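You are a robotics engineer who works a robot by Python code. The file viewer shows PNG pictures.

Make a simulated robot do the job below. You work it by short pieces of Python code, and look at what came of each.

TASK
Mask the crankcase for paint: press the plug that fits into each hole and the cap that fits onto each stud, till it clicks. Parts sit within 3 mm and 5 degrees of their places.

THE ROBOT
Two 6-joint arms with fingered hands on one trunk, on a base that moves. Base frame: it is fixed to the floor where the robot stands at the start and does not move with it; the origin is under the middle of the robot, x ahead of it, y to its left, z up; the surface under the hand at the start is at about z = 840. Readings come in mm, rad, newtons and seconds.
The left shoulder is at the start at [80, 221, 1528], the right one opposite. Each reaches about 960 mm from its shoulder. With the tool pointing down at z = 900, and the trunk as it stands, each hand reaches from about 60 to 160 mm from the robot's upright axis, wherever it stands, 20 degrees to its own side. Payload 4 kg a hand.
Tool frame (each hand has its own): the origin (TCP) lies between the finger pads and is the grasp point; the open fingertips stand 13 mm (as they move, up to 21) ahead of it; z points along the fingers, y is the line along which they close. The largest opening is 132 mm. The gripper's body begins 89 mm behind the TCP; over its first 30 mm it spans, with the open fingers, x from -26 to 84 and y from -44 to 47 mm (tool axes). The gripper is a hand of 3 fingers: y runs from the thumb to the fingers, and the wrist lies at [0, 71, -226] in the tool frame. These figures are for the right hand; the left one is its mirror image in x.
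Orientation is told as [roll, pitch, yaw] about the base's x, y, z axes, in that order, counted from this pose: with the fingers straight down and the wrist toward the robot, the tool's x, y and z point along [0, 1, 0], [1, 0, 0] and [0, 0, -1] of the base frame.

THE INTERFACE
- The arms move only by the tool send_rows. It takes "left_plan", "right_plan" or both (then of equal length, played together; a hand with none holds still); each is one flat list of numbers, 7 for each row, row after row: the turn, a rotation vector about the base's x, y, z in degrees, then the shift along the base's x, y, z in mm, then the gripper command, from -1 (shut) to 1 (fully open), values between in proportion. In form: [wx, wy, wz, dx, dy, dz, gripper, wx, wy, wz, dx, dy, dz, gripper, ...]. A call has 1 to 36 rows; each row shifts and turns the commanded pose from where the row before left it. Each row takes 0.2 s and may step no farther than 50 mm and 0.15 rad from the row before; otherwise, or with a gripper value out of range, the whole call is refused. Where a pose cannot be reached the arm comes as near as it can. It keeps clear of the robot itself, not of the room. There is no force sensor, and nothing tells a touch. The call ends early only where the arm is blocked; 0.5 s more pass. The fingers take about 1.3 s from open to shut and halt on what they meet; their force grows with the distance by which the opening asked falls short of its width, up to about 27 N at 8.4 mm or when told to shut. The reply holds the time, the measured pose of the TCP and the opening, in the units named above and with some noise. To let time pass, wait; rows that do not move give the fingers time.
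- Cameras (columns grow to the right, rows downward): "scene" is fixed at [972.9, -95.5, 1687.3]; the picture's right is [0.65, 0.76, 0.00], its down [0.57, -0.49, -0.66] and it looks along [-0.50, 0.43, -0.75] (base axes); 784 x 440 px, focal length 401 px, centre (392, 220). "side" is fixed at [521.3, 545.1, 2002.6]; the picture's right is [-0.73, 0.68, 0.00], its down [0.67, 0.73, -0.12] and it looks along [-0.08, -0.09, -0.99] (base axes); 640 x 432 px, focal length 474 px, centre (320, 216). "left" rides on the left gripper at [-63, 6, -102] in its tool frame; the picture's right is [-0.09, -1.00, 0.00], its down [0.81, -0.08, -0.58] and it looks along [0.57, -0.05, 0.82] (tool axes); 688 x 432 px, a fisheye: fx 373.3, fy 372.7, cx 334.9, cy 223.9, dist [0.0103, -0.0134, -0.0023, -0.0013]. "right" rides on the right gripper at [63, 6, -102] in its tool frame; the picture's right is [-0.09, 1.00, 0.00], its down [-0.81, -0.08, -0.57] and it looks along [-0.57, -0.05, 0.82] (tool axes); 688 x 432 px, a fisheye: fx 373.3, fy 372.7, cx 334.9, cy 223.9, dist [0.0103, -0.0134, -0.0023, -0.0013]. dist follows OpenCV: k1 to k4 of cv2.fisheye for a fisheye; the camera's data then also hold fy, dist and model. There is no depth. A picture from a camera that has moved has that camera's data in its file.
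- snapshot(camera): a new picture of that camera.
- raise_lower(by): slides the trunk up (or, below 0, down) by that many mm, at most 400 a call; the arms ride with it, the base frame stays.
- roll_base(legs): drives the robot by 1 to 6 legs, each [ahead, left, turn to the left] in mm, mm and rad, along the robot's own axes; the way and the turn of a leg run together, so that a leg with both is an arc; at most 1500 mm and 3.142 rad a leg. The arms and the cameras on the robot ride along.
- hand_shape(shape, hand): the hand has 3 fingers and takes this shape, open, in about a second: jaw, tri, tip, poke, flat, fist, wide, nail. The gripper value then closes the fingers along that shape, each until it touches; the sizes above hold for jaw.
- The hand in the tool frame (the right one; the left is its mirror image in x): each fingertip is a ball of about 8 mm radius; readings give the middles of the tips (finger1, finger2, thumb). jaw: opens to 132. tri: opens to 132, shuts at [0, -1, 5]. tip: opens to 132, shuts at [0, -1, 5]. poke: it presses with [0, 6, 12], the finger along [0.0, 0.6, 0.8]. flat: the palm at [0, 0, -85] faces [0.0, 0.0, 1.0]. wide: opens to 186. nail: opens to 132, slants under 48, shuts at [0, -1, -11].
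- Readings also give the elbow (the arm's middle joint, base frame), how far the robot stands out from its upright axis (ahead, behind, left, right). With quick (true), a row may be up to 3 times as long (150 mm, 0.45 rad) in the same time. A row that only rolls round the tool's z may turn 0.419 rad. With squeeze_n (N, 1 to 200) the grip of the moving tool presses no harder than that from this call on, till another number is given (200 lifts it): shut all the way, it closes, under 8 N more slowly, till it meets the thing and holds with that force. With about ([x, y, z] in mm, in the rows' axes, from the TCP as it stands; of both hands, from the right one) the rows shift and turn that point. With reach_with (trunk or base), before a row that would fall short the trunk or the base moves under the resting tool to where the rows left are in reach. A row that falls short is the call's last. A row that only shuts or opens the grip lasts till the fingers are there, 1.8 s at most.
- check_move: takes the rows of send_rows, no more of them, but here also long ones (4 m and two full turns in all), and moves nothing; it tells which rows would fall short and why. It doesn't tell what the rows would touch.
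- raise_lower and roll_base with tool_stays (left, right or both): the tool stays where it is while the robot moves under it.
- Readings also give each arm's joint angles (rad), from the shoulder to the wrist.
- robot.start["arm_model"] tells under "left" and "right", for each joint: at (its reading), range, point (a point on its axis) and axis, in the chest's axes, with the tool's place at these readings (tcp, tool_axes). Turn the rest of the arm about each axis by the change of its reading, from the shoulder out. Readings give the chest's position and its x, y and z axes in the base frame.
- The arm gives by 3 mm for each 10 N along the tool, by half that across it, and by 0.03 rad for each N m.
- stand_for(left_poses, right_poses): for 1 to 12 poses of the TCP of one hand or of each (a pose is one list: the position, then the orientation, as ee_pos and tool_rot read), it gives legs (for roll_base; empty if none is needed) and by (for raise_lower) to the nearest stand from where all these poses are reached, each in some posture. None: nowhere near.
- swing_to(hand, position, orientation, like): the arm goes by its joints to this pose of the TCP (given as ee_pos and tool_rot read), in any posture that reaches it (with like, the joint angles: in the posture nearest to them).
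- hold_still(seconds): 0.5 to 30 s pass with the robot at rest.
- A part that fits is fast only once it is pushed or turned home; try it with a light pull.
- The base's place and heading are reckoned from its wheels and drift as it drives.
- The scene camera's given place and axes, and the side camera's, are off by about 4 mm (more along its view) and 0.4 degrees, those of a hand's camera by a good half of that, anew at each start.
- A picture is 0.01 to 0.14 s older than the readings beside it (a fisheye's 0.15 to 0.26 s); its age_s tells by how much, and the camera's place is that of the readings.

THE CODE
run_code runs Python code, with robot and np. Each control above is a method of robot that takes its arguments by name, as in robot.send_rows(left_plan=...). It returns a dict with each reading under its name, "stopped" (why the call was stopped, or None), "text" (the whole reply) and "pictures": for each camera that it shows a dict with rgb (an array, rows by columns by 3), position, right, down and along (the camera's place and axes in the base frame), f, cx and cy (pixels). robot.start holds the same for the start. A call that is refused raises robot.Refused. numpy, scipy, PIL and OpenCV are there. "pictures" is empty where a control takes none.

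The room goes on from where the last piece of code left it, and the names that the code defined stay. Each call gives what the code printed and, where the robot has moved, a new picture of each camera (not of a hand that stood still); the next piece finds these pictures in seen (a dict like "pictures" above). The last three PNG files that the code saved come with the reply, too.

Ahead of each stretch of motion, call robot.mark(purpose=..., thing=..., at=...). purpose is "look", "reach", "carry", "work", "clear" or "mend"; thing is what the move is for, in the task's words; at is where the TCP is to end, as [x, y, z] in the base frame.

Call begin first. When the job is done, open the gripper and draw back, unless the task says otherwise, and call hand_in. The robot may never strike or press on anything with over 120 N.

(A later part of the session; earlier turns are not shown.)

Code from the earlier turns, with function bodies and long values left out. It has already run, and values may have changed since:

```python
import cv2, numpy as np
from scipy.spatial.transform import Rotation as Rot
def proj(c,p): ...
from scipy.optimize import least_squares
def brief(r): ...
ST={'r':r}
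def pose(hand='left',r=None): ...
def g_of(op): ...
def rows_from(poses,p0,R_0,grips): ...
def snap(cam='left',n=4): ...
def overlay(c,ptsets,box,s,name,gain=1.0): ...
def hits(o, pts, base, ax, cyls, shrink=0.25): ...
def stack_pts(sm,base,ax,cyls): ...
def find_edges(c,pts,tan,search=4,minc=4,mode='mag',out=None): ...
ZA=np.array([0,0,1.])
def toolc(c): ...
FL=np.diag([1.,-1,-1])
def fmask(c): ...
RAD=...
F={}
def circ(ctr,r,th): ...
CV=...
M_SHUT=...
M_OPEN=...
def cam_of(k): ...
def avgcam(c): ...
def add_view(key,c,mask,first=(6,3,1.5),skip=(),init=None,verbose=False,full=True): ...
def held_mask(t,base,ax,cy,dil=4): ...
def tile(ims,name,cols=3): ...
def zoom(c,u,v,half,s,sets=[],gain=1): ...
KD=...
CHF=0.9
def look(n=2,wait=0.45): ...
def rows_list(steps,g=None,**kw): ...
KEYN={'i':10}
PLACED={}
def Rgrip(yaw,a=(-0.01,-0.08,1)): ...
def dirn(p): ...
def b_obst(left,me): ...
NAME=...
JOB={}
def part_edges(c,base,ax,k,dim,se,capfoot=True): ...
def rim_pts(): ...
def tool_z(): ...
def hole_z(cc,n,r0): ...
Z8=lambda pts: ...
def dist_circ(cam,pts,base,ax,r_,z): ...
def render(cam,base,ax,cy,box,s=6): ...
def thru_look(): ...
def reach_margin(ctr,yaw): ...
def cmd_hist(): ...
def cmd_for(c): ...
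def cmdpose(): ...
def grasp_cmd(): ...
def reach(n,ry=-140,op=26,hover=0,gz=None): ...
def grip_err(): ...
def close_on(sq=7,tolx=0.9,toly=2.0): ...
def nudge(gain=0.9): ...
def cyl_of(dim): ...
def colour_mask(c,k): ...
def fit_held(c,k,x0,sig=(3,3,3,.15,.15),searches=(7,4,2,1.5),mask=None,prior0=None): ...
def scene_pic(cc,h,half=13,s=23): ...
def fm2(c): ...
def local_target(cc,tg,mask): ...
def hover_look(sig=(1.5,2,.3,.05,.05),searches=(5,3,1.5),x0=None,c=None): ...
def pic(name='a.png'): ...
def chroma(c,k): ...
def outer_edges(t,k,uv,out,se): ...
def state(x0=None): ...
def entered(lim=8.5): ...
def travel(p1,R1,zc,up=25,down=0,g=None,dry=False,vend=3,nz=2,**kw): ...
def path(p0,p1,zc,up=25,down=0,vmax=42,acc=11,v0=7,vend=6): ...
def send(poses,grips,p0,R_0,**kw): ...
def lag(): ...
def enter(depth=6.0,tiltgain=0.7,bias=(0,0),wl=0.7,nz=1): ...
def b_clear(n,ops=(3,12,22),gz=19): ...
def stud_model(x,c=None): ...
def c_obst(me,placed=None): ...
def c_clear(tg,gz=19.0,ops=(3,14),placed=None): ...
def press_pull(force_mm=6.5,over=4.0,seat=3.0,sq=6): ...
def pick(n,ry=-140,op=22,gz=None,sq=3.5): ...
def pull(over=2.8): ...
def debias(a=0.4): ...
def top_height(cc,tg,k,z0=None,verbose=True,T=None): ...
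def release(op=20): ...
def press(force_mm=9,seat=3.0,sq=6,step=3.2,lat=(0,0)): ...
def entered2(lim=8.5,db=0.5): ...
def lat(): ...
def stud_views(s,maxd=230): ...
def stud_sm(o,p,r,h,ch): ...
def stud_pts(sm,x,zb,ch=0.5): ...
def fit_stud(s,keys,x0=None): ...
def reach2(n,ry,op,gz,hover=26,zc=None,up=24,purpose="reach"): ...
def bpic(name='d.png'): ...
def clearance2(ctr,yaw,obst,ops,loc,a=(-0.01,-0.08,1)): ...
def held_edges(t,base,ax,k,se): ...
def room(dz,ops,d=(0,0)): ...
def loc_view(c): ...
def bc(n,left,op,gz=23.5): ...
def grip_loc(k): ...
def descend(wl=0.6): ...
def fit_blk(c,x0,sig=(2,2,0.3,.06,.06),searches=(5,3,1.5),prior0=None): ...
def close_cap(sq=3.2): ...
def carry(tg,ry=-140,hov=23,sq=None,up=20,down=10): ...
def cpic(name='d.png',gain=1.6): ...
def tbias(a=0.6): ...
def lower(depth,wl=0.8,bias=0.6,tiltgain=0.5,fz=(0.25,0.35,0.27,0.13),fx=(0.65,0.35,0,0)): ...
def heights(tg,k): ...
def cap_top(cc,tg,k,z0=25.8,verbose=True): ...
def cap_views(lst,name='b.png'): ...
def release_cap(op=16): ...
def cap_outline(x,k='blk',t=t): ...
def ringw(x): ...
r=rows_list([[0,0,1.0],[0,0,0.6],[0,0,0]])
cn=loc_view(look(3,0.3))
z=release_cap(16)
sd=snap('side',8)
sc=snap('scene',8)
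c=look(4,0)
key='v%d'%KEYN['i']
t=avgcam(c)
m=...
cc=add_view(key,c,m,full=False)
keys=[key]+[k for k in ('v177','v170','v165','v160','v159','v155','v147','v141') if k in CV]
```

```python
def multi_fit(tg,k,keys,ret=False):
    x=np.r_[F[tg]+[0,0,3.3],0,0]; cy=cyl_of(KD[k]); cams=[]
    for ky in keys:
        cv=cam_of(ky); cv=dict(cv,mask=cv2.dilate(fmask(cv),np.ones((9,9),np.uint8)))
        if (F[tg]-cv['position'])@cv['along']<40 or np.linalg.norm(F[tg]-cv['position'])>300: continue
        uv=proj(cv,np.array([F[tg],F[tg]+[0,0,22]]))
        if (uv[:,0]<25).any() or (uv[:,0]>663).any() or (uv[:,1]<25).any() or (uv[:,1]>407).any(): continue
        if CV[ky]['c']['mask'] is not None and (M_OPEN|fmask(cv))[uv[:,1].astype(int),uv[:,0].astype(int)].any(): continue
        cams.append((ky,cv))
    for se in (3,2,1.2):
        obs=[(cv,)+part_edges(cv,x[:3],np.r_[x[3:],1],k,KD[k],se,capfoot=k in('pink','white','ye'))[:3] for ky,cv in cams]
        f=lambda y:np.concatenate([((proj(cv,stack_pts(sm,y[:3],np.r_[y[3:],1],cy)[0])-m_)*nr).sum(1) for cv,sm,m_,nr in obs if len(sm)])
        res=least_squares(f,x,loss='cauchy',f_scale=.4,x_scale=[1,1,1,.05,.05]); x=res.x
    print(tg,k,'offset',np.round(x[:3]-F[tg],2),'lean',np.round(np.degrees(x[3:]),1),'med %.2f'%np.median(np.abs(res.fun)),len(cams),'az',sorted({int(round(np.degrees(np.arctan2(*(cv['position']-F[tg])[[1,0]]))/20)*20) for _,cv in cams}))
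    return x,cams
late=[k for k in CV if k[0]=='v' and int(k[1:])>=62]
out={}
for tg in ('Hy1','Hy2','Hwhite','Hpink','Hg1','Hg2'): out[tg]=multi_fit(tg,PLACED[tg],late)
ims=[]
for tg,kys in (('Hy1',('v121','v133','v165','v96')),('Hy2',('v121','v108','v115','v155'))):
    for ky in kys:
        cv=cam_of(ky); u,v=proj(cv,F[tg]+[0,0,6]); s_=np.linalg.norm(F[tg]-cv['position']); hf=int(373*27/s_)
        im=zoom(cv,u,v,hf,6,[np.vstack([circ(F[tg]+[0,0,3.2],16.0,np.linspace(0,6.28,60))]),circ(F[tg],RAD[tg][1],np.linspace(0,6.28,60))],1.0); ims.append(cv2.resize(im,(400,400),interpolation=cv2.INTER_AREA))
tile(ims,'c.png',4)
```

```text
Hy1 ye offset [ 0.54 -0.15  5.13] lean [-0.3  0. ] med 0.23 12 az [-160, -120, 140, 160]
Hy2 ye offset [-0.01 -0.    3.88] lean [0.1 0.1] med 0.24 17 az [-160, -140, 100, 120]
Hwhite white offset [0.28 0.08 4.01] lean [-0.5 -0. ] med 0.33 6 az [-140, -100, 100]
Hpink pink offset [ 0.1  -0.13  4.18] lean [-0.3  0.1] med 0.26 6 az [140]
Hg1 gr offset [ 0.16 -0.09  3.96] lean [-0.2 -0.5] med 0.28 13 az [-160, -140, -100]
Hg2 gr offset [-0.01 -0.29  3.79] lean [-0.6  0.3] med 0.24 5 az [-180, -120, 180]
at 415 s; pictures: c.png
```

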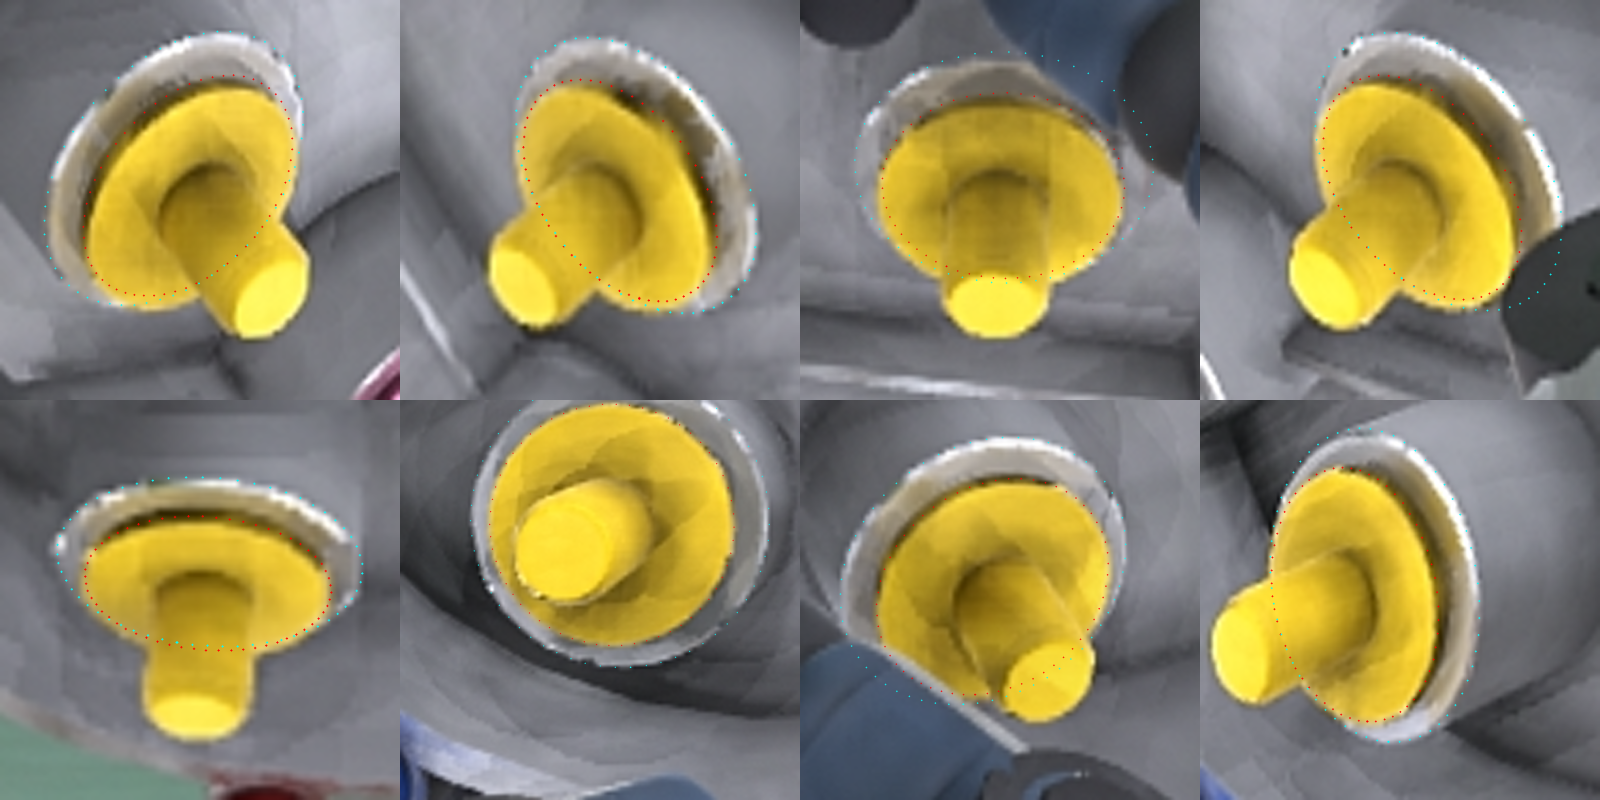

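```python
def boss_fit(tg,keys):
    x=np.r_[F[tg],RAD[tg][1]]; th=np.linspace(0,2*np.pi,120,endpoint=False); tan=np.stack([-np.sin(th),np.cos(th),0*th],1); cams=[]
    for ky in keys:
        cv=cam_of(ky)
        if (F[tg]-cv['position'])@cv['along']<40 or np.linalg.norm(F[tg]-cv['position'])>300: continue
        mk=(cv['mask']>0).astype(np.uint8)
        cams.append(dict(cv,mask=mk))
    for se in (2.5,1.5,1.2):
        obs=[]
        for cv in cams:
            pts=circ(x[:3],x[3],th); uv=proj(cv,pts); t=proj(cv,pts+.05*tan)-uv; sg=np.sign((np.stack([t[:,1],-t[:,0]],1)*(uv-proj(cv,x[:3]))).sum(1).mean())
            m,nr,ok,mk=find_edges(cv,pts,tan*sg,se,minc=9,mode='down')
            if ok.sum()>15: obs.append((cv,th[ok],m[ok],nr[ok]))
        f=lambda y:np.concatenate([((proj(cv,circ(y[:3],y[3],t_))-m)*nr).sum(1) for cv,t_,m,nr in obs])
        res=least_squares(f,x,loss='cauchy',f_scale=.4); x=res.x
    print(tg,'boss offset',np.round(x[:3]-F[tg],2),'r %.2f'%x[3],len(obs),'med %.2f'%np.median(np.abs(res.fun)))
allv=[k for k in CV if k[0]=='v']
for tg in ('Hy1','Hy2','Hg1','Hwhite','Hpink'): boss_fit(tg,allv)
print(RAD['Hy1'],RAD['Hy2'])
for ky in [k for k in allv if 25<=int(k[1:])<=60]:
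    cv=cam_of(ky); uv=proj(cv,F['Hy1']+[0,0,22]); d=np.linalg.norm(F['Hy1']-cv['position'])
    if 20<uv[0]<668 and 20<uv[1]<412 and (F['Hy1']-cv['position'])@cv['along']>40:
        print(ky,np.round(toolc(cv)[0]),round(d),np.round(uv),'%.1f'%(cap_top(cv,'Hy1','ye',z0=23.5,verbose=False)[0]-KD['ye'][2]))
cv=cam_of('v44'); print('Hy2 at release',cap_top(cv,'Hy2','ye',z0=23,verbose=False)[0]-KD['ye'][2])
```

```text
Hy1 boss offset [-0.18 -0.07  0.28] r 19.83 34 med 0.25
Hy2 boss offset [-0.02  0.    0.05] r 19.95 35 med 0.24
Hg1 boss offset [-0.01  0.06 -0.18] r 15.76 37 med 0.33
Hwhite boss offset [0.01 0.   0.14] r 25.83 40 med 0.29
Hpink boss offset [ 0.02 -0.21  0.09] r 33.81 42 med 0.30
(12, 20) (12, 20)
v25 [300. 640. 934.] 157 [324. 173.] 5.1
v26 [299. 647. 933.] 155 [294. 175.] 6.2
v27 [298. 648. 913.] 137 [295. 204.] 5.0
v31 [301. 639. 934.] 158 [329. 177.] 4.6
v32 [300. 637. 913.] 140 [326. 212.] 4.0
v35 [300. 638. 912.] 139 [325. 212.] 5.1
Hy2 at release 3.300950342762448
at 415 s; pictures: none, as the robot has not moved
```

```python
SINCE={'Hpink':15,'Hwhite':22,'Hy1':35,'Hy2':44,'Hg1':54,'Hg2':60,'Hb_in':66,'L5':73,'L1':79,'L2':90,'L8':96,'L3':102,'L4':108,'L6':115,'L7':121,'Se':130,'Sd':141,'Sb':155,'Sc':165,'Sa':177}
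def top_multi(tg,k,since=None,xy=0.35):
    r_=KD[k][1]; T=F[tg]; V=[]
    for ky in [q for q in CV if q[0]=='v' and int(q[1:])>=(since or SINCE[tg])]:
        cv=dict(cam_of(ky)); top=T+[0,0,3.5+KD[k][2]]; d=np.linalg.norm(top-cv['position'])
        if (top-cv['position'])@cv['along']<0.55*d or d>260: continue
        uv=proj(cv,top)
        if not(20<uv[0]<668 and 20<uv[1]<412): continue
        if d>125 and (M_OPEN|M_SHUT)[int(uv[1]),int(uv[0])] and k in('blue','blk'): continue
        if k not in('blue','blk') and fmask(cv)[int(uv[1])-5:int(uv[1])+6,int(uv[0])-5:int(uv[0])+6].mean()>0.2: continue
        cv.pop('mask'); ph=np.arctan2(*(cv['position']-T)[[1,0]]); V.append((ky,cv,np.r_[ph+np.linspace(-0.9,0.9,20),ph+np.pi+np.linspace(-1.3,1.3,28)]))
    near=np.arange(48)<20; rr=np.where(near,r_-CHF,r_)
    P=lambda y,th:T+np.stack([y[0]+rr*np.cos(th),y[1]+rr*np.sin(th),y[2]+KD[k][2]-np.where(near,0,CHF)],1)
    x=np.array([0,0,3.8])
    for se in (4,2.5,1.5):
        obs=[]
        for ky,cv,th in V:
            m,nr,ok,mk=find_edges(cv,P(x,th),np.stack([-np.sin(th),np.cos(th),0*th],1),se,minc=2.0); obs.append((cv,th,m,nr,ok))
        def f(y):
            r=np.concatenate([((proj(cv,P(y,th))-m)*nr).sum(1)[ok] for cv,th,m,nr,ok in obs])
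            return np.r_[np.sign(r)*.4*np.sqrt(np.log1p((r/.4)**2))/6,y[:2]/xy*0.4]
        x=least_squares(f,x).x
    print(tg,k,np.round(x,2),len(V)); return x
for tg,k in PLACED.items(): top_multi(tg,k)
c_clear('Hy1',gz=20,ops=(3,22))
print([(ry,reach_margin(F['Hy1']+[0,0,4],dirn(F['Hy1'])+ry)) for ry in (-160,-150,-140,-130)])
```

```text
Hpink pink [-0.02 -0.09  4.82] 12
Hwhite white [0.11 0.07 4.  ] 19
Hy1 ye [ 0.24 -0.07  5.14] 16
Hy2 ye [-0.01  0.09  3.72] 22
Hg1 gr [ 0.26 -0.07  3.71] 15
Hg2 gr [ 0.   -0.14  3.62] 11
Hb_in blue [-0.01  0.09  3.13] 9
L5 blue [ 0.07 -0.03  3.48] 7
L1 blue [-0.12  0.09  3.41] 8
L2 red [-0.01 -0.15  3.7 ] 8
L8 red [-0.2   0.07  3.69] 10
L3 red [ 0.03 -0.17  4.08] 9
L4 red [-0.05 -0.15  4.09] 7
L6 red [-0.01 -0.04  3.22] 1
L7 red [-0.07 -0.17  3.79] 5
Se or [-0.16 -0.38  3.34] 11
Sd or [-0.06  0.07  3.12] 5
Sb blk [ 0.02 -0.06  2.61] 1
Sc blk [ 0.03 -0.11  2.91] 2
Sa blk [ 0.13 -0.11  2.65] 1
Hy1 20 [(-160, '11.3', 'Sc'), (-150, '15.6', 'Sc'), (-140, '18.4', 'rim'), (-130, '19.8', 'rim'), (-120, '21.4', 'rim'), (-110, '19.6', 'rim')]
[(-160, np.float64(0.19)), (-150, np.float64(0.35)), (-140, np.float64(0.36)), (-130, np.float64(0.29))]
at 415 s; pictures: none, as the robot has not moved
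```

```python
def flange_multi(tg,k):
    T=F[tg]; V=[]
    for ky in [q for q in CV if q[0]=='v' and int(q[1:])>=SINCE[tg]]:
        cv=dict(cam_of(ky)); d=np.linalg.norm(T-cv['position'])
        if (T-cv['position'])@cv['along']<0.55*d or d>280: continue
        cv['mask']=cv2.dilate((fmask(cv)|(M_OPEN if d>150 else 0)|(M_SHUT if d>150 else 0)).astype(np.uint8),np.ones((5,5),np.uint8))
        o=cv['position']; ph=np.arctan2(*(o-T)[[1,0]]); th=ph+np.pi+np.linspace(-1.5,1.5,60)
        pts=circ(T+[0,0,3.8],KD[k][0],th); th=th[~hits(o,pts,T+[0,0,3.8],ZA,cyl_of(KD[k])[1:],shrink=-2)]
        if len(th)>10: V.append((cv,th))
    x=np.array([0,0,3.9,KD[k][0]])
    for se in (3,2,1.2):
        obs=[]
        for cv,th in V:
            m,nr,ok,mk=find_edges(cv,circ(T+x[:3],x[3],th),np.stack([-np.sin(th),np.cos(th),0*th],1),se,minc=6)
            if ok.sum()>6: obs.append((cv,th[ok],m[ok],nr[ok]))
        def f(y):
            r=np.concatenate([((proj(cv,circ(T+y[:3],y[3],th))-m)*nr).sum(1) for cv,th,m,nr in obs])
            return np.r_[np.sign(r)*.4*np.sqrt(np.log1p((r/.4)**2))/5,y[:2]/0.3*0.4]
        x=least_squares(f,x).x
    print(tg,k,np.round(x,2),len(obs))
for tg in ('Hpink','Hwhite','Hy1','Hy2','Hg1','Hg2'): flange_multi(tg,PLACED[tg])
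ims=[]
for tg,kys in (('Hpink',('v81','v96','v76','v178')),('Hwhite',('v111','v115','v130','v178'))):
    for ky in kys:
        cv=cam_of(ky); u,v=proj(cv,F[tg]+[0,0,6]); s_=np.linalg.norm(F[tg]-cv['position']); hf=int(373*(KD[PLACED[tg]][0]+10)/s_)
        im=zoom(cv,u,v,hf,4,[circ(F[tg]+[0,0,3.8],KD[PLACED[tg]][0],np.linspace(0,6.28,70)),circ(F[tg],RAD[tg][1],np.linspace(0,6.28,70))],1.0); ims.append(cv2.resize(im,(420,420),interpolation=cv2.INTER_AREA))
tile(ims,'c.png',4)
```

```text
Hpink pink [ 0.14 -0.2   4.32 29.83] 35
Hwhite white [ 0.26  0.07  4.27 21.77] 29
Hy1 ye [ 0.52 -0.08  5.48 15.79] 17
Hy2 ye [-0.02  0.01  4.28 15.79] 24
Hg1 gr [ 0.25  0.01  4.16 11.85] 23
Hg2 gr [ 0.05 -0.17  3.44 11.94] 6
at 415 s; pictures: c.png
```

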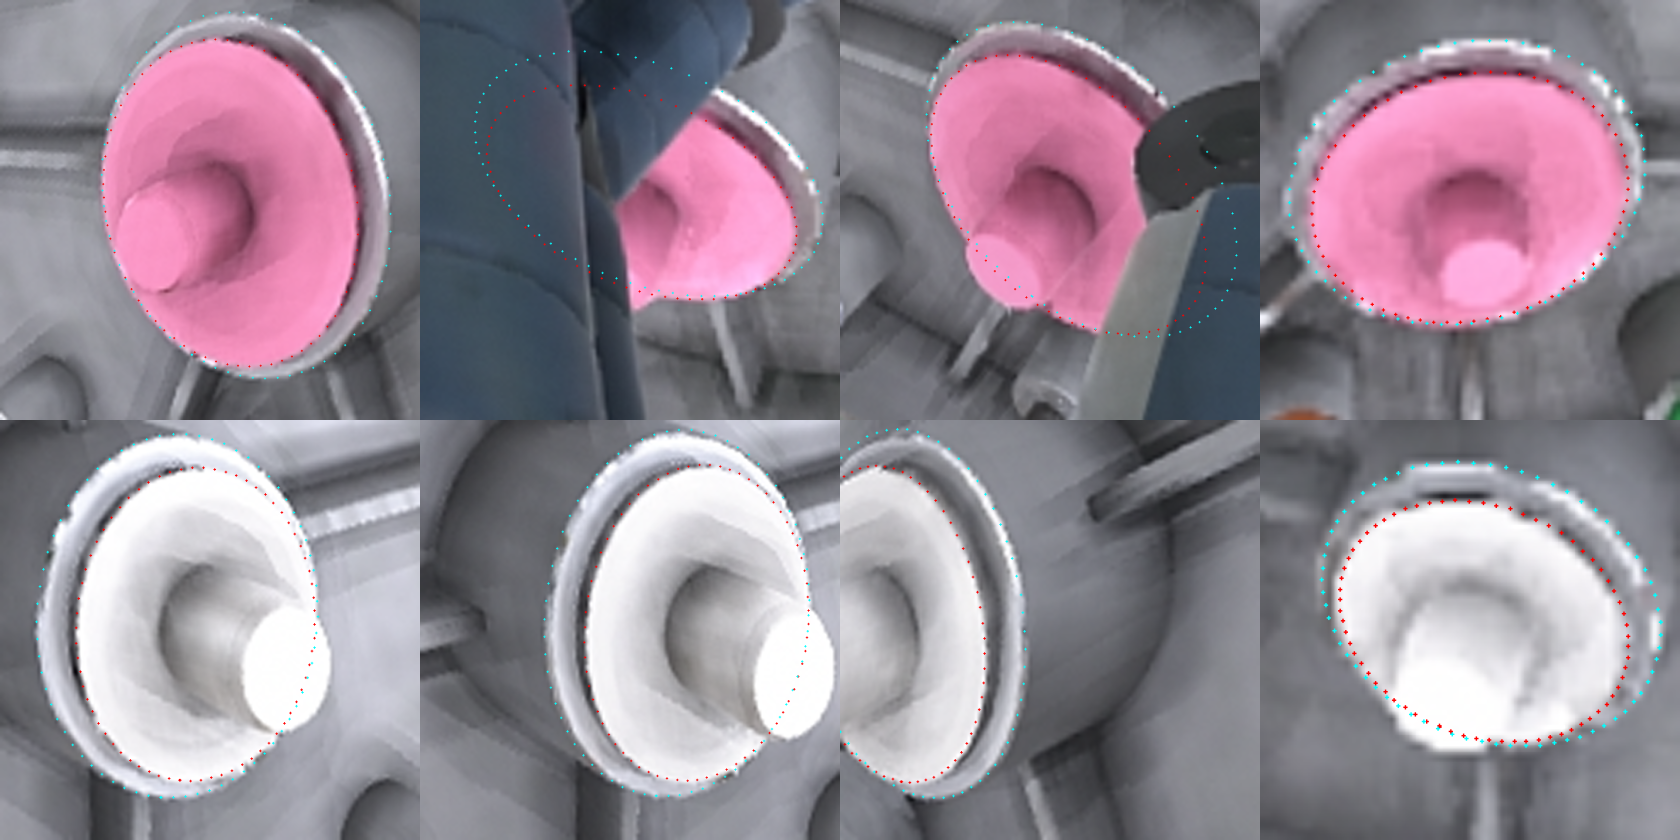

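```python
JOB.clear(); base=F['Hy1']+[0.3,0,5.2]; Rg=Rgrip(dirn(F['Hy1'])-145); loc=np.array([0.7,-1.0,-19.8])
JOB.update(n='ye1',k='ye',tg='Hy1',R=Rg,loc=loc)
pg=base-Rg@FL@loc; OFFc=np.array([-4.2,-3.8,3.5])
robot.mark(purpose="mend",thing=NAME['ye'],at=np.round(pg,0).tolist())
p0,R_0=cmdpose(); p1=pg-OFFc+[0,0,27]; w=Rot.from_matrix(Rg@R_0.T).as_rotvec()
s=np.array([0.04,0.12,0.24,0.39,0.55,0.70,0.82,0.91,0.97,0.995,1,1]); sx=np.clip(s/0.82,0,1); sx=sx*sx*(3-2*sx)
poses=[(np.r_[p0[:2]+(p1-p0)[:2]*a,p0[2]+(p1-p0)[2]*b],Rot.from_rotvec(w*a).as_matrix()@R_0) for a,b in zip(sx,s)]
gr=[g_of(23)]*len(poses); print(robot.check_move(left_plan=rows_from(poses,p0,R_0,gr))['text'])
r=send(poses,gr,p0,R_0); brief(r)
def case_look():
    c=look(3,0.3); KEYN['i']+=1; key='v%d'%KEYN['i']; t=avgcam(c); m=M_OPEN|fmask(c)
    for tg,kk in PLACED.items():
        b=F[tg]+[0,0,3.5]
        if (b-t['position'])@t['along']>30: m=m|held_mask(t,b,ZA,cyl_of(KD[kk]),3)
    cc=add_view(key,c,m); JOB['ck']=key; p,R=toolc(cc); print('virt-cmd',p-cmdpose()[0],'over the grasp',p-pg)
    z,pts=cap_top(cc,'Hy1','ye',z0=24); overlay(cc,[pts,circ(F['Hy1'],20,np.linspace(0,6.28,70))],(255,90,425,250),5,'d.png',1.1); return cc
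cc=case_look()
```

```text
every row is in reach
left fingertips at the last pose, as now bent (base frame): [[312.0, 565.0, 945.0], [335.0, 573.0, 945.0], [279.0, 711.0, 933.0]]
t 417.7 stopped None L [300.5, 639.8, 941.4] [-0.012, -0.085, -1.263] open 23.3 tips [[-11.5, 18.2, 5.3], [12.8, 18.0, 5.1], [0.5, -18.6, 2.9]]
v179 n 6 d [ 1.15 -1.76  1.37  2.25  0.61 -1.88] zg [899.62 891.92 887.72]
virt-cmd [-4.   -4.01  4.22] over the grasp [ 0.2  -0.21 27.72]
Hy1 ye cap top 25.63 side 0.97 n 45 med 0.42 hand [302.   638.07 944.13]
at 418 s; pictures: scene, left, side, d.png
```

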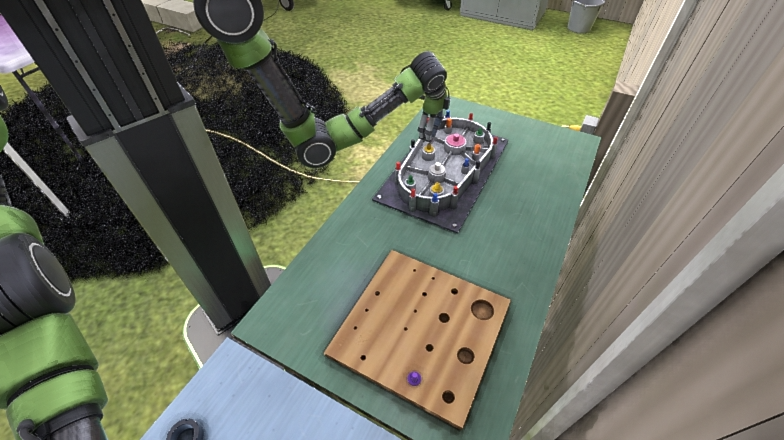

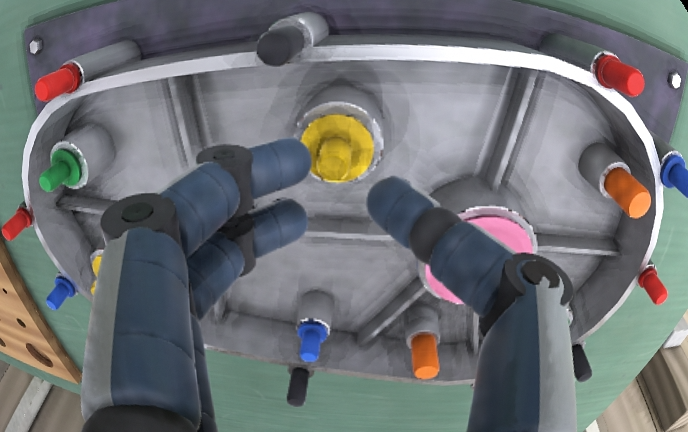

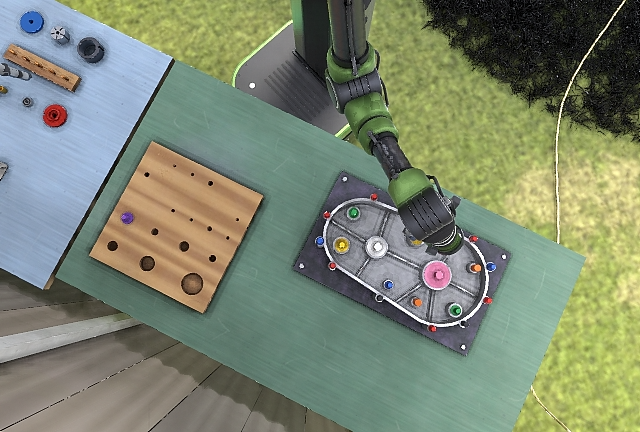

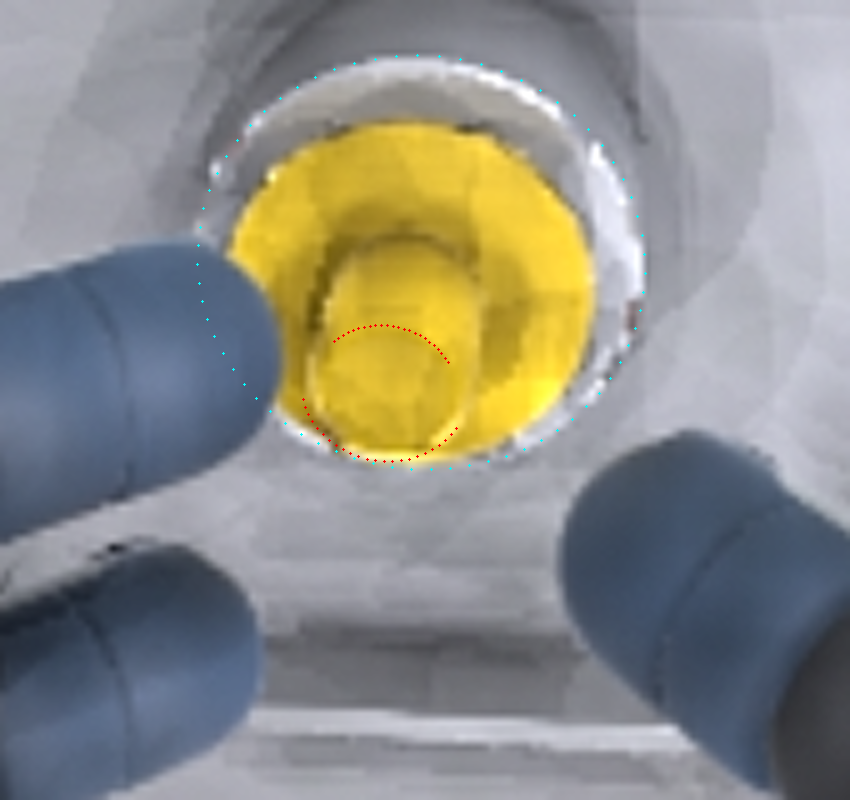

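```python
d=pg-toolc(cc)[0]
r=rows_list([[d[0]*a,d[1]*a,d[2]*b] for a,b in zip([0.7,0.3,0,0,0],[0.13,0.3,0.32,0.19,0.06])]+[[0,0,0]])
cc=case_look(); p,R=toolc(cc); lc=FL@R.T@(base-p); print('in hand',lc)
if abs(lc[0]-0.7)<1.6 and abs(lc[1]+1)<2.2 and -22.5<lc[2]<-17.5:
    r=rows_list([[0,0,0,0,0,0,-1]],squeeze_n=4); brief(r)
    up=FL@R.T@ZA; JOB['x_pick']=np.r_[lc,up[:2]/up[2]]; JOB['h0']=dict(x=JOB['x_pick'])
    cc,h=hover_look(sig=(1.5,2,.5,.03,.03),searches=(5,3,1.5)); pic('a.png')
```

```text
v180 n 5 d [ 1.07 -2.23  0.36  1.81  1.37 -1.93] zg [899.57 891.87 887.67]
virt-cmd [-4.19 -4.43  5.02] over the grasp [-0.19 -0.42  0.8 ]
Hy1 ye cap top 24.61 side 0.37 n 48 med 0.45 hand [301.61 637.86 917.2 ]
in hand [  1.09  -0.58 -20.56]
t 420.8 stopped None L [300.9, 639.6, 916.7] [-0.012, -0.085, -1.263] open 2.8 tips [[-11.5, 7.3, 5.4], [11.6, 11.4, 4.7], [-0.4, -8.4, 3.7]]
held [  1.97  -1.59 -20.8 ] tilt [-0.88 -4.08] med 0.56 frac 0.25 sd [0.28 0.27 0.47] [0.71 0.92]
v181 n 4 d [ 1.48 -2.    0.05  1.88  1.75 -1.44] zg [899.54 891.85 887.64]
virt-cmd [-3.72 -4.14  4.17] local target [ 0.66 -0.11  0.  ] 95 part-target [ 1.24 -0.27  4.3 ] lean [-0.2   0.47] ['Hg1', 'Hg2', 'Sc', 'Sd']
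at 421 s; pictures: scene, left, side, d.png, a.png
```

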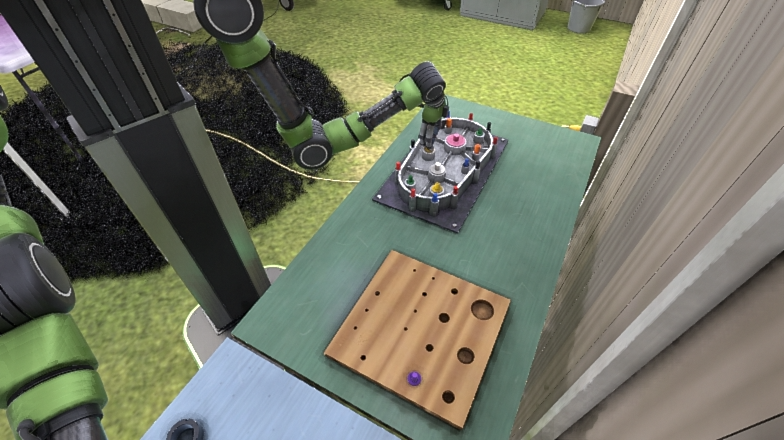

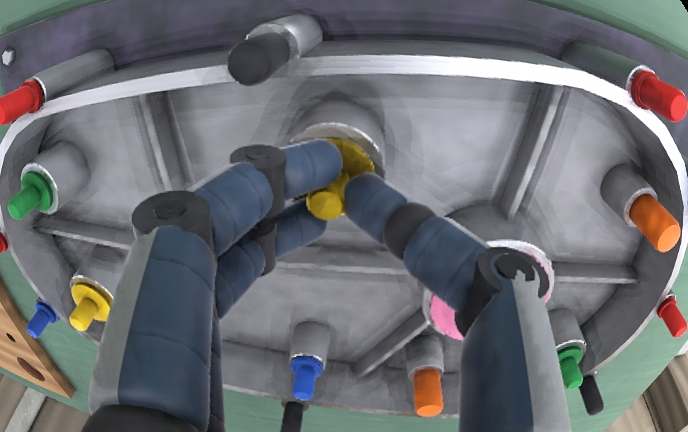

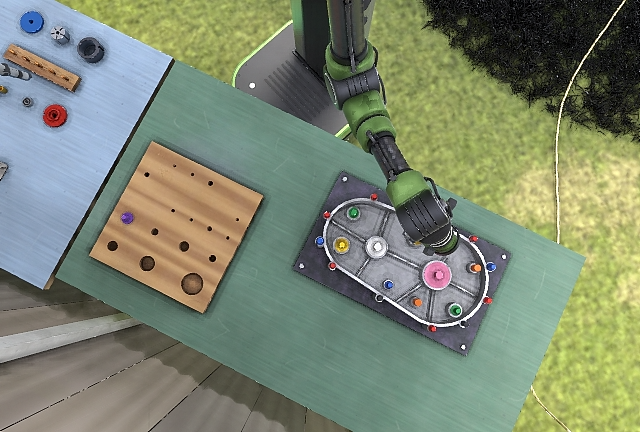

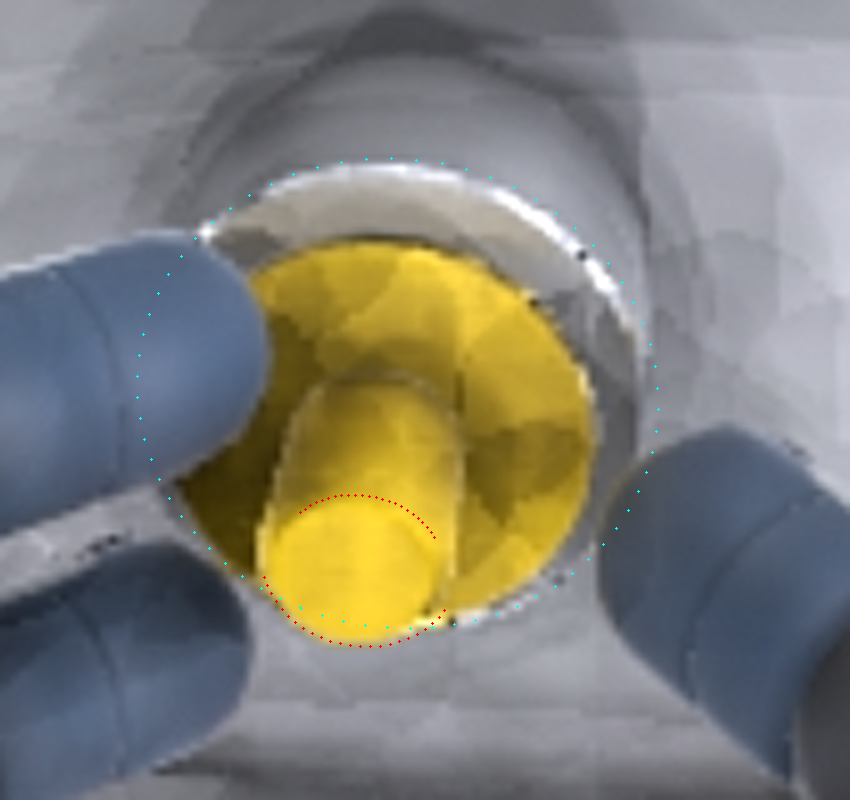

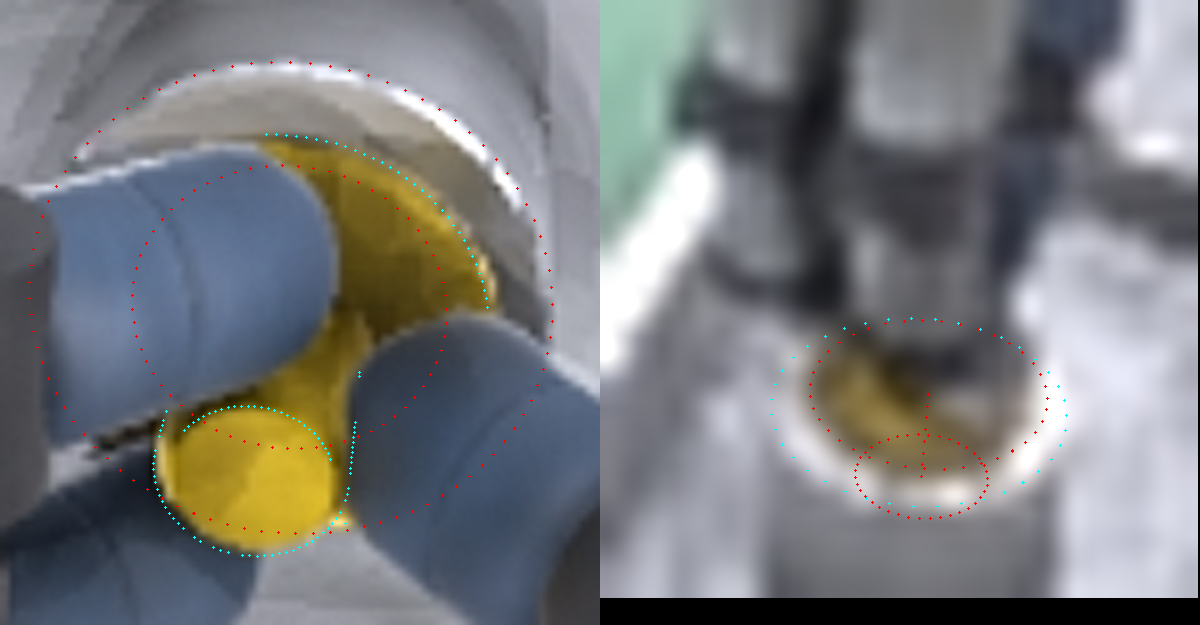

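```python
press(13,seat=3.0,sq=6)
def ye_gap(c_,name=None):
    cv=loc_view(c_) if 'mask' not in c_ else c_; cv=dict(cv,mask=fm2(cv)); T=F['Hy1'].copy(); o=cv['position']; ph=np.arctan2(*(o-T)[[1,0]])
    # shift of the boss ring and of the flange edge along the view, as heights
    out=[]; sets=[]
    for r_,z0,th,mode in ((19.9,0.0,ph+np.linspace(-0.9,0.9,50),'mag'),(15.9,3.0,ph+np.linspace(-0.9,0.9,50),'col')):
        x=np.array([z0]); tan=np.stack([-np.sin(th),np.cos(th),0*th],1)
        for se in (5,2.5,1.5):
            pts=circ(T+[0,0,x[0]],r_,th); uv=proj(cv,pts); t=proj(cv,pts+.05*tan)-uv; sg=np.sign((np.stack([t[:,1],-t[:,0]],1)*(uv-proj(cv,T+[0,0,x[0]]))).sum(1).mean())
            if mode=='col':
                im=cv['rgb'].astype(np.float32); ch=(im[...,1]-im[...,2])/(im[...,1]+im[...,2]+20)*200
                m,nr,ok,mk=find_edges(dict(cv,rgb=np.dstack([ch]*3)),pts,tan*sg,se,minc=6,mode='down')
            else: m,nr,ok,mk=find_edges(cv,pts,tan*sg,se,minc=8,mode='down')
            x=least_squares(lambda y:((proj(cv,circ(T+[0,0,y[0]],r_,th))-m)*nr).sum(1)[ok],x,loss='cauchy',f_scale=.4).x
        out.append(x[0]); sets.append(m[ok])
    print('boss %.2f flange %.2f -> %.2f'%(out[0],out[1],out[1]-out[0]),'hand z %.1f'%toolc(cv)[0][2])
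    return zoom(cv,338,168,60,4,sets,1.2)
tile([ye_gap(cam_of('v180')),ye_gap(JOB['c0']),ye_gap(JOB['cb'])],'c.png',3)
```

```text
v182 n 3 d [ 1.16 -1.66 -0.47  1.23  2.05 -2.26] zg [899.54 891.85 887.64]
PRESS to go was 1.3, hand moved [-1.03  1.28 -3.85] lag 10.5 None 1.4 [[-11.5, 7.1, 4.5], [11.6, 11.4, 4.7], [-1.1, -6.9, 3.0]]
boss 1.21 flange 5.88 -> 4.67 hand z 917.2
boss 1.72 flange 7.20 -> 5.48 hand z 916.3
v183 n 3 d [ 1.16 -1.66 -0.47  1.23  2.05 -2.26] zg [899.54 891.85 887.64]
boss 0.20 flange 3.94 -> 3.75 hand z 912.5
at 422 s; pictures: scene, left, side, c.png
```

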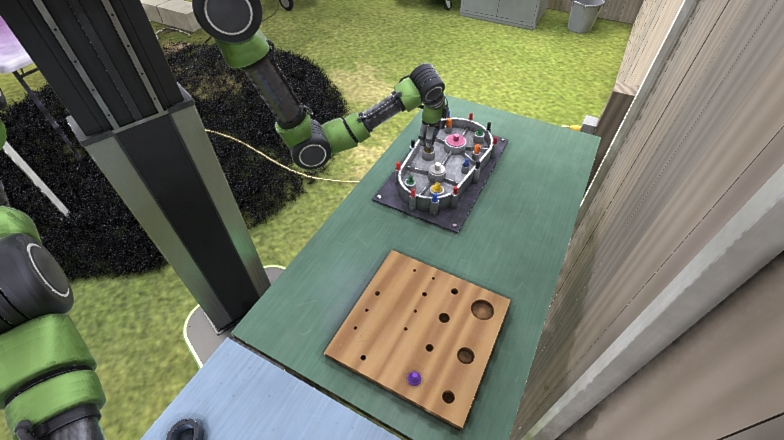

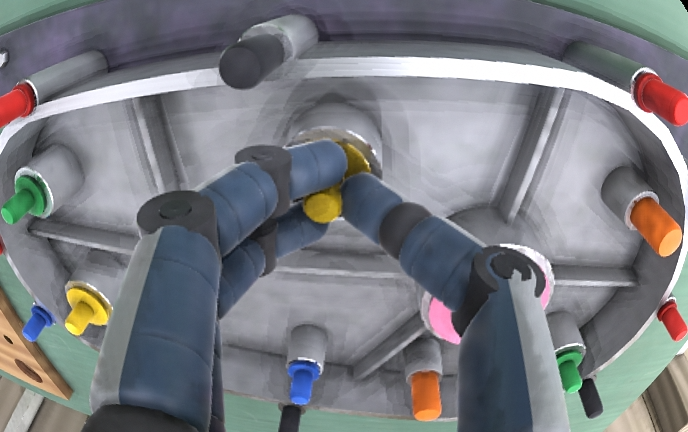

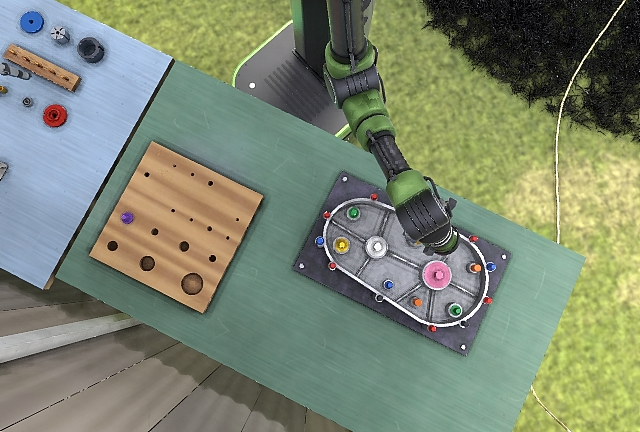

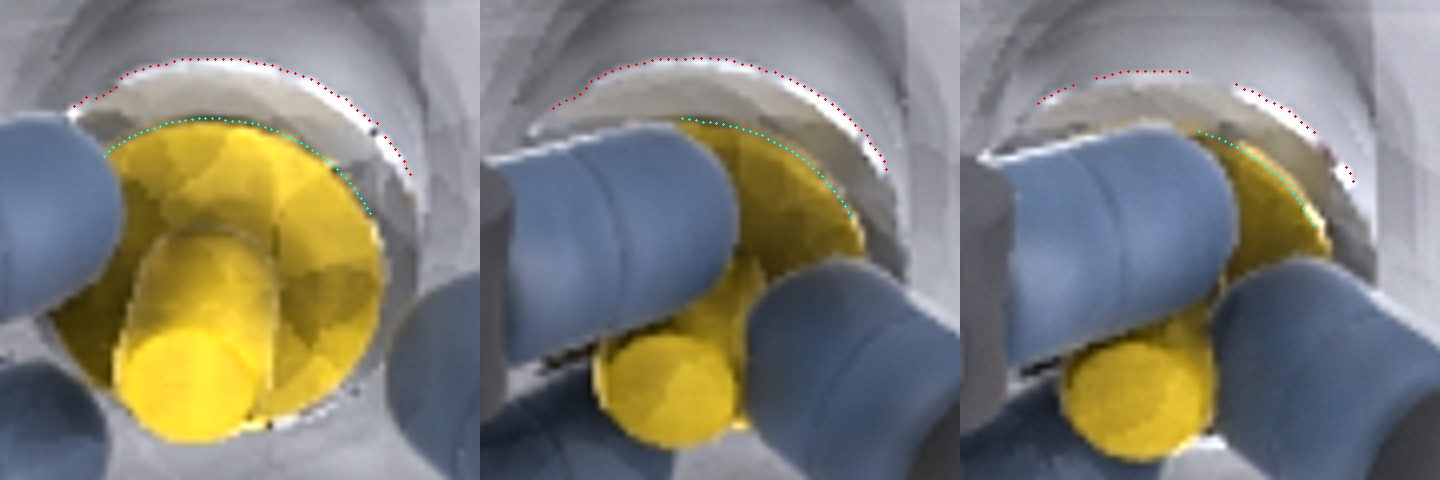

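```python
pull(3.2); print('virt-cmd',JOB['pq']-cmdpose()[0])
tile([ye_gap(JOB['cb']),ye_gap(JOB['cq'])],'b.png',2)
```

```text
v184 n 2 d [ 1.11 -1.69 -0.25  1.14  1.53 -0.89] zg [899.54 891.85 887.64]
PULL hand moved [ 0.43 -0.25  1.04] by reading 0.9 lag -2.2 None [[-12.1, 6.5, 5.1], [12.2, 9.4, 5.1], [0.1, -8.1, 3.4]]
HELD
virt-cmd [-4.32 -3.11  0.44]
v185 n 3 d [ 1.16 -1.66 -0.47  1.23  2.05 -2.26] zg [899.54 891.85 887.64]
boss 0.20 flange 3.94 -> 3.75 hand z 912.5
v186 n 2 d [ 1.11 -1.69 -0.25  1.14  1.53 -0.89] zg [899.54 891.85 887.64]
boss 0.88 flange 3.89 -> 3.00 hand z 913.5
at 423 s; pictures: scene, side, c.png, b.png
```

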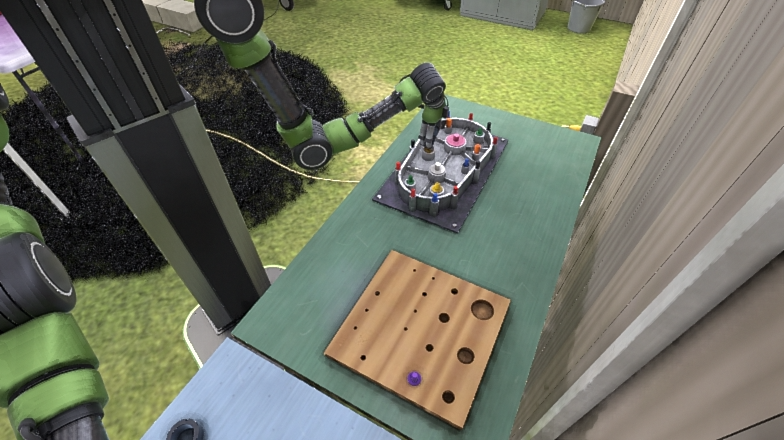

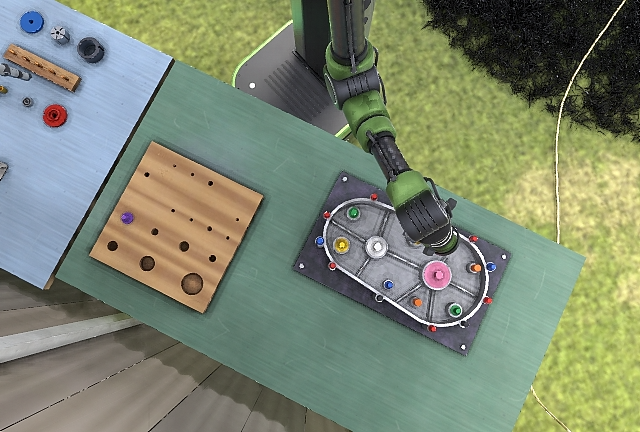

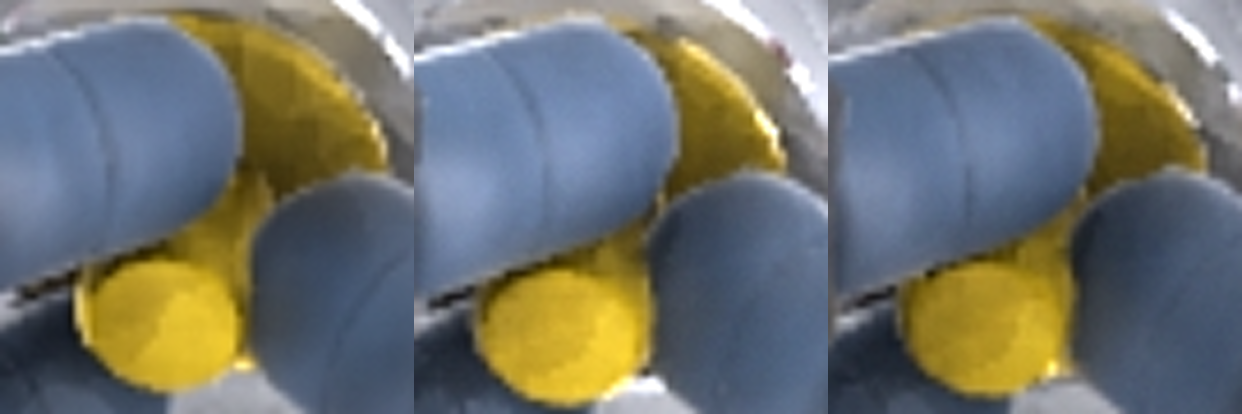

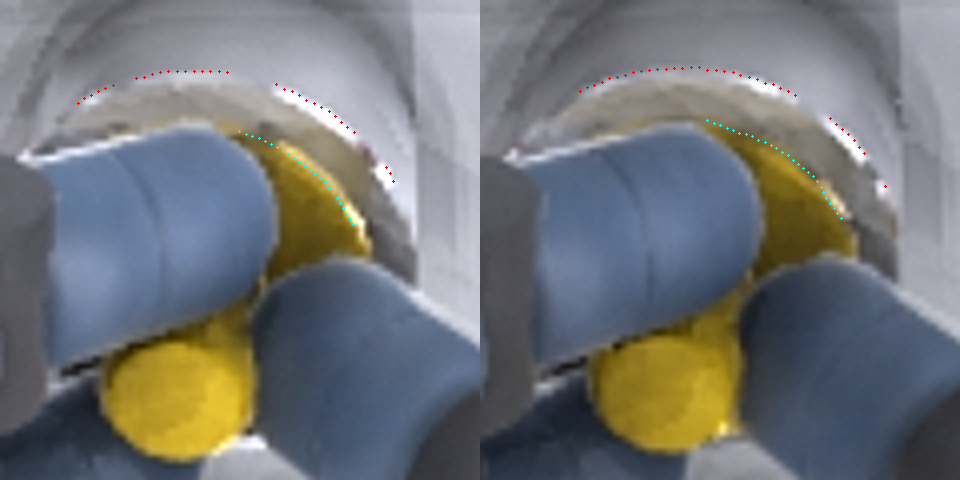

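```python
robot.mark(purpose="clear",thing=NAME['ye'],at=np.round(pose()[0]+[0,0,3],0).tolist())
r=rows_list([[0,0,0,0,0,0,g_of(23)]]); cc=case_look(); print('sprang up',toolc(cc)[0][2]-JOB['pq'][2])
i1,i2=ye_gap(cam_of('v180')),ye_gap(cc); tile([i1,i2],'c.png',2)
z=cap_top(cc,'Hy1','ye',z0=23)[0]
if z<23.7:
    pe=np.array([250.,610.,1030.]); Re=Rgrip(dirn(pe)-148)
    robot.mark(purpose="clear",thing="crankcase",at=pe.tolist())
    p0,R_0=cmdpose(); w=Rot.from_matrix(Re@R_0.T).as_rotvec()
    s=np.array([0.05,0.14,0.27,0.43,0.6,0.75,0.87,0.95,0.99,1,1]); sx=np.clip((s-0.3)/0.7,0,1); sx=sx*sx*(3-2*sx)
    poses=[(np.r_[p0[:2]+(pe-p0)[:2]*a,p0[2]+(pe-p0)[2]*b],Rot.from_rotvec(w*a).as_matrix()@R_0) for a,b in zip(sx,s)]
    gr=[g_of(23) if b<0.55 else 1.0 for b in s]
    r=send(poses,gr,p0,R_0); brief(r)
```

```text
v187 n 5 d [ 1.4  -2.7   0.19  1.96  0.63 -2.43] zg [899.49 891.8  887.59]
virt-cmd [-3.69 -5.25  2.78] over the grasp [ 0.31 -1.24 -0.53]
Hy1 ye cap top 22.43 side -0.43 n 48 med 0.49 hand [302.11 637.04 915.88]
sprang up 2.337582812200367
boss 1.20 flange 5.87 -> 4.67 hand z 917.1
boss 0.33 flange 3.33 -> 3.00 hand z 915.9
Hy1 ye cap top 22.42 side -0.43 n 47 med 0.50 hand [302.11 637.04 915.88]
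t 426.4 stopped None L [245.2, 608.3, 1033.8] [-0.012, -0.082, -1.214] open 131.3 tips [[-11.9, 73.6, 4.6], [11.7, 74.1, 5.0], [-0.3, -75.5, 4.2]]
at 426 s; pictures: scene, left, side, d.png, c.png
```

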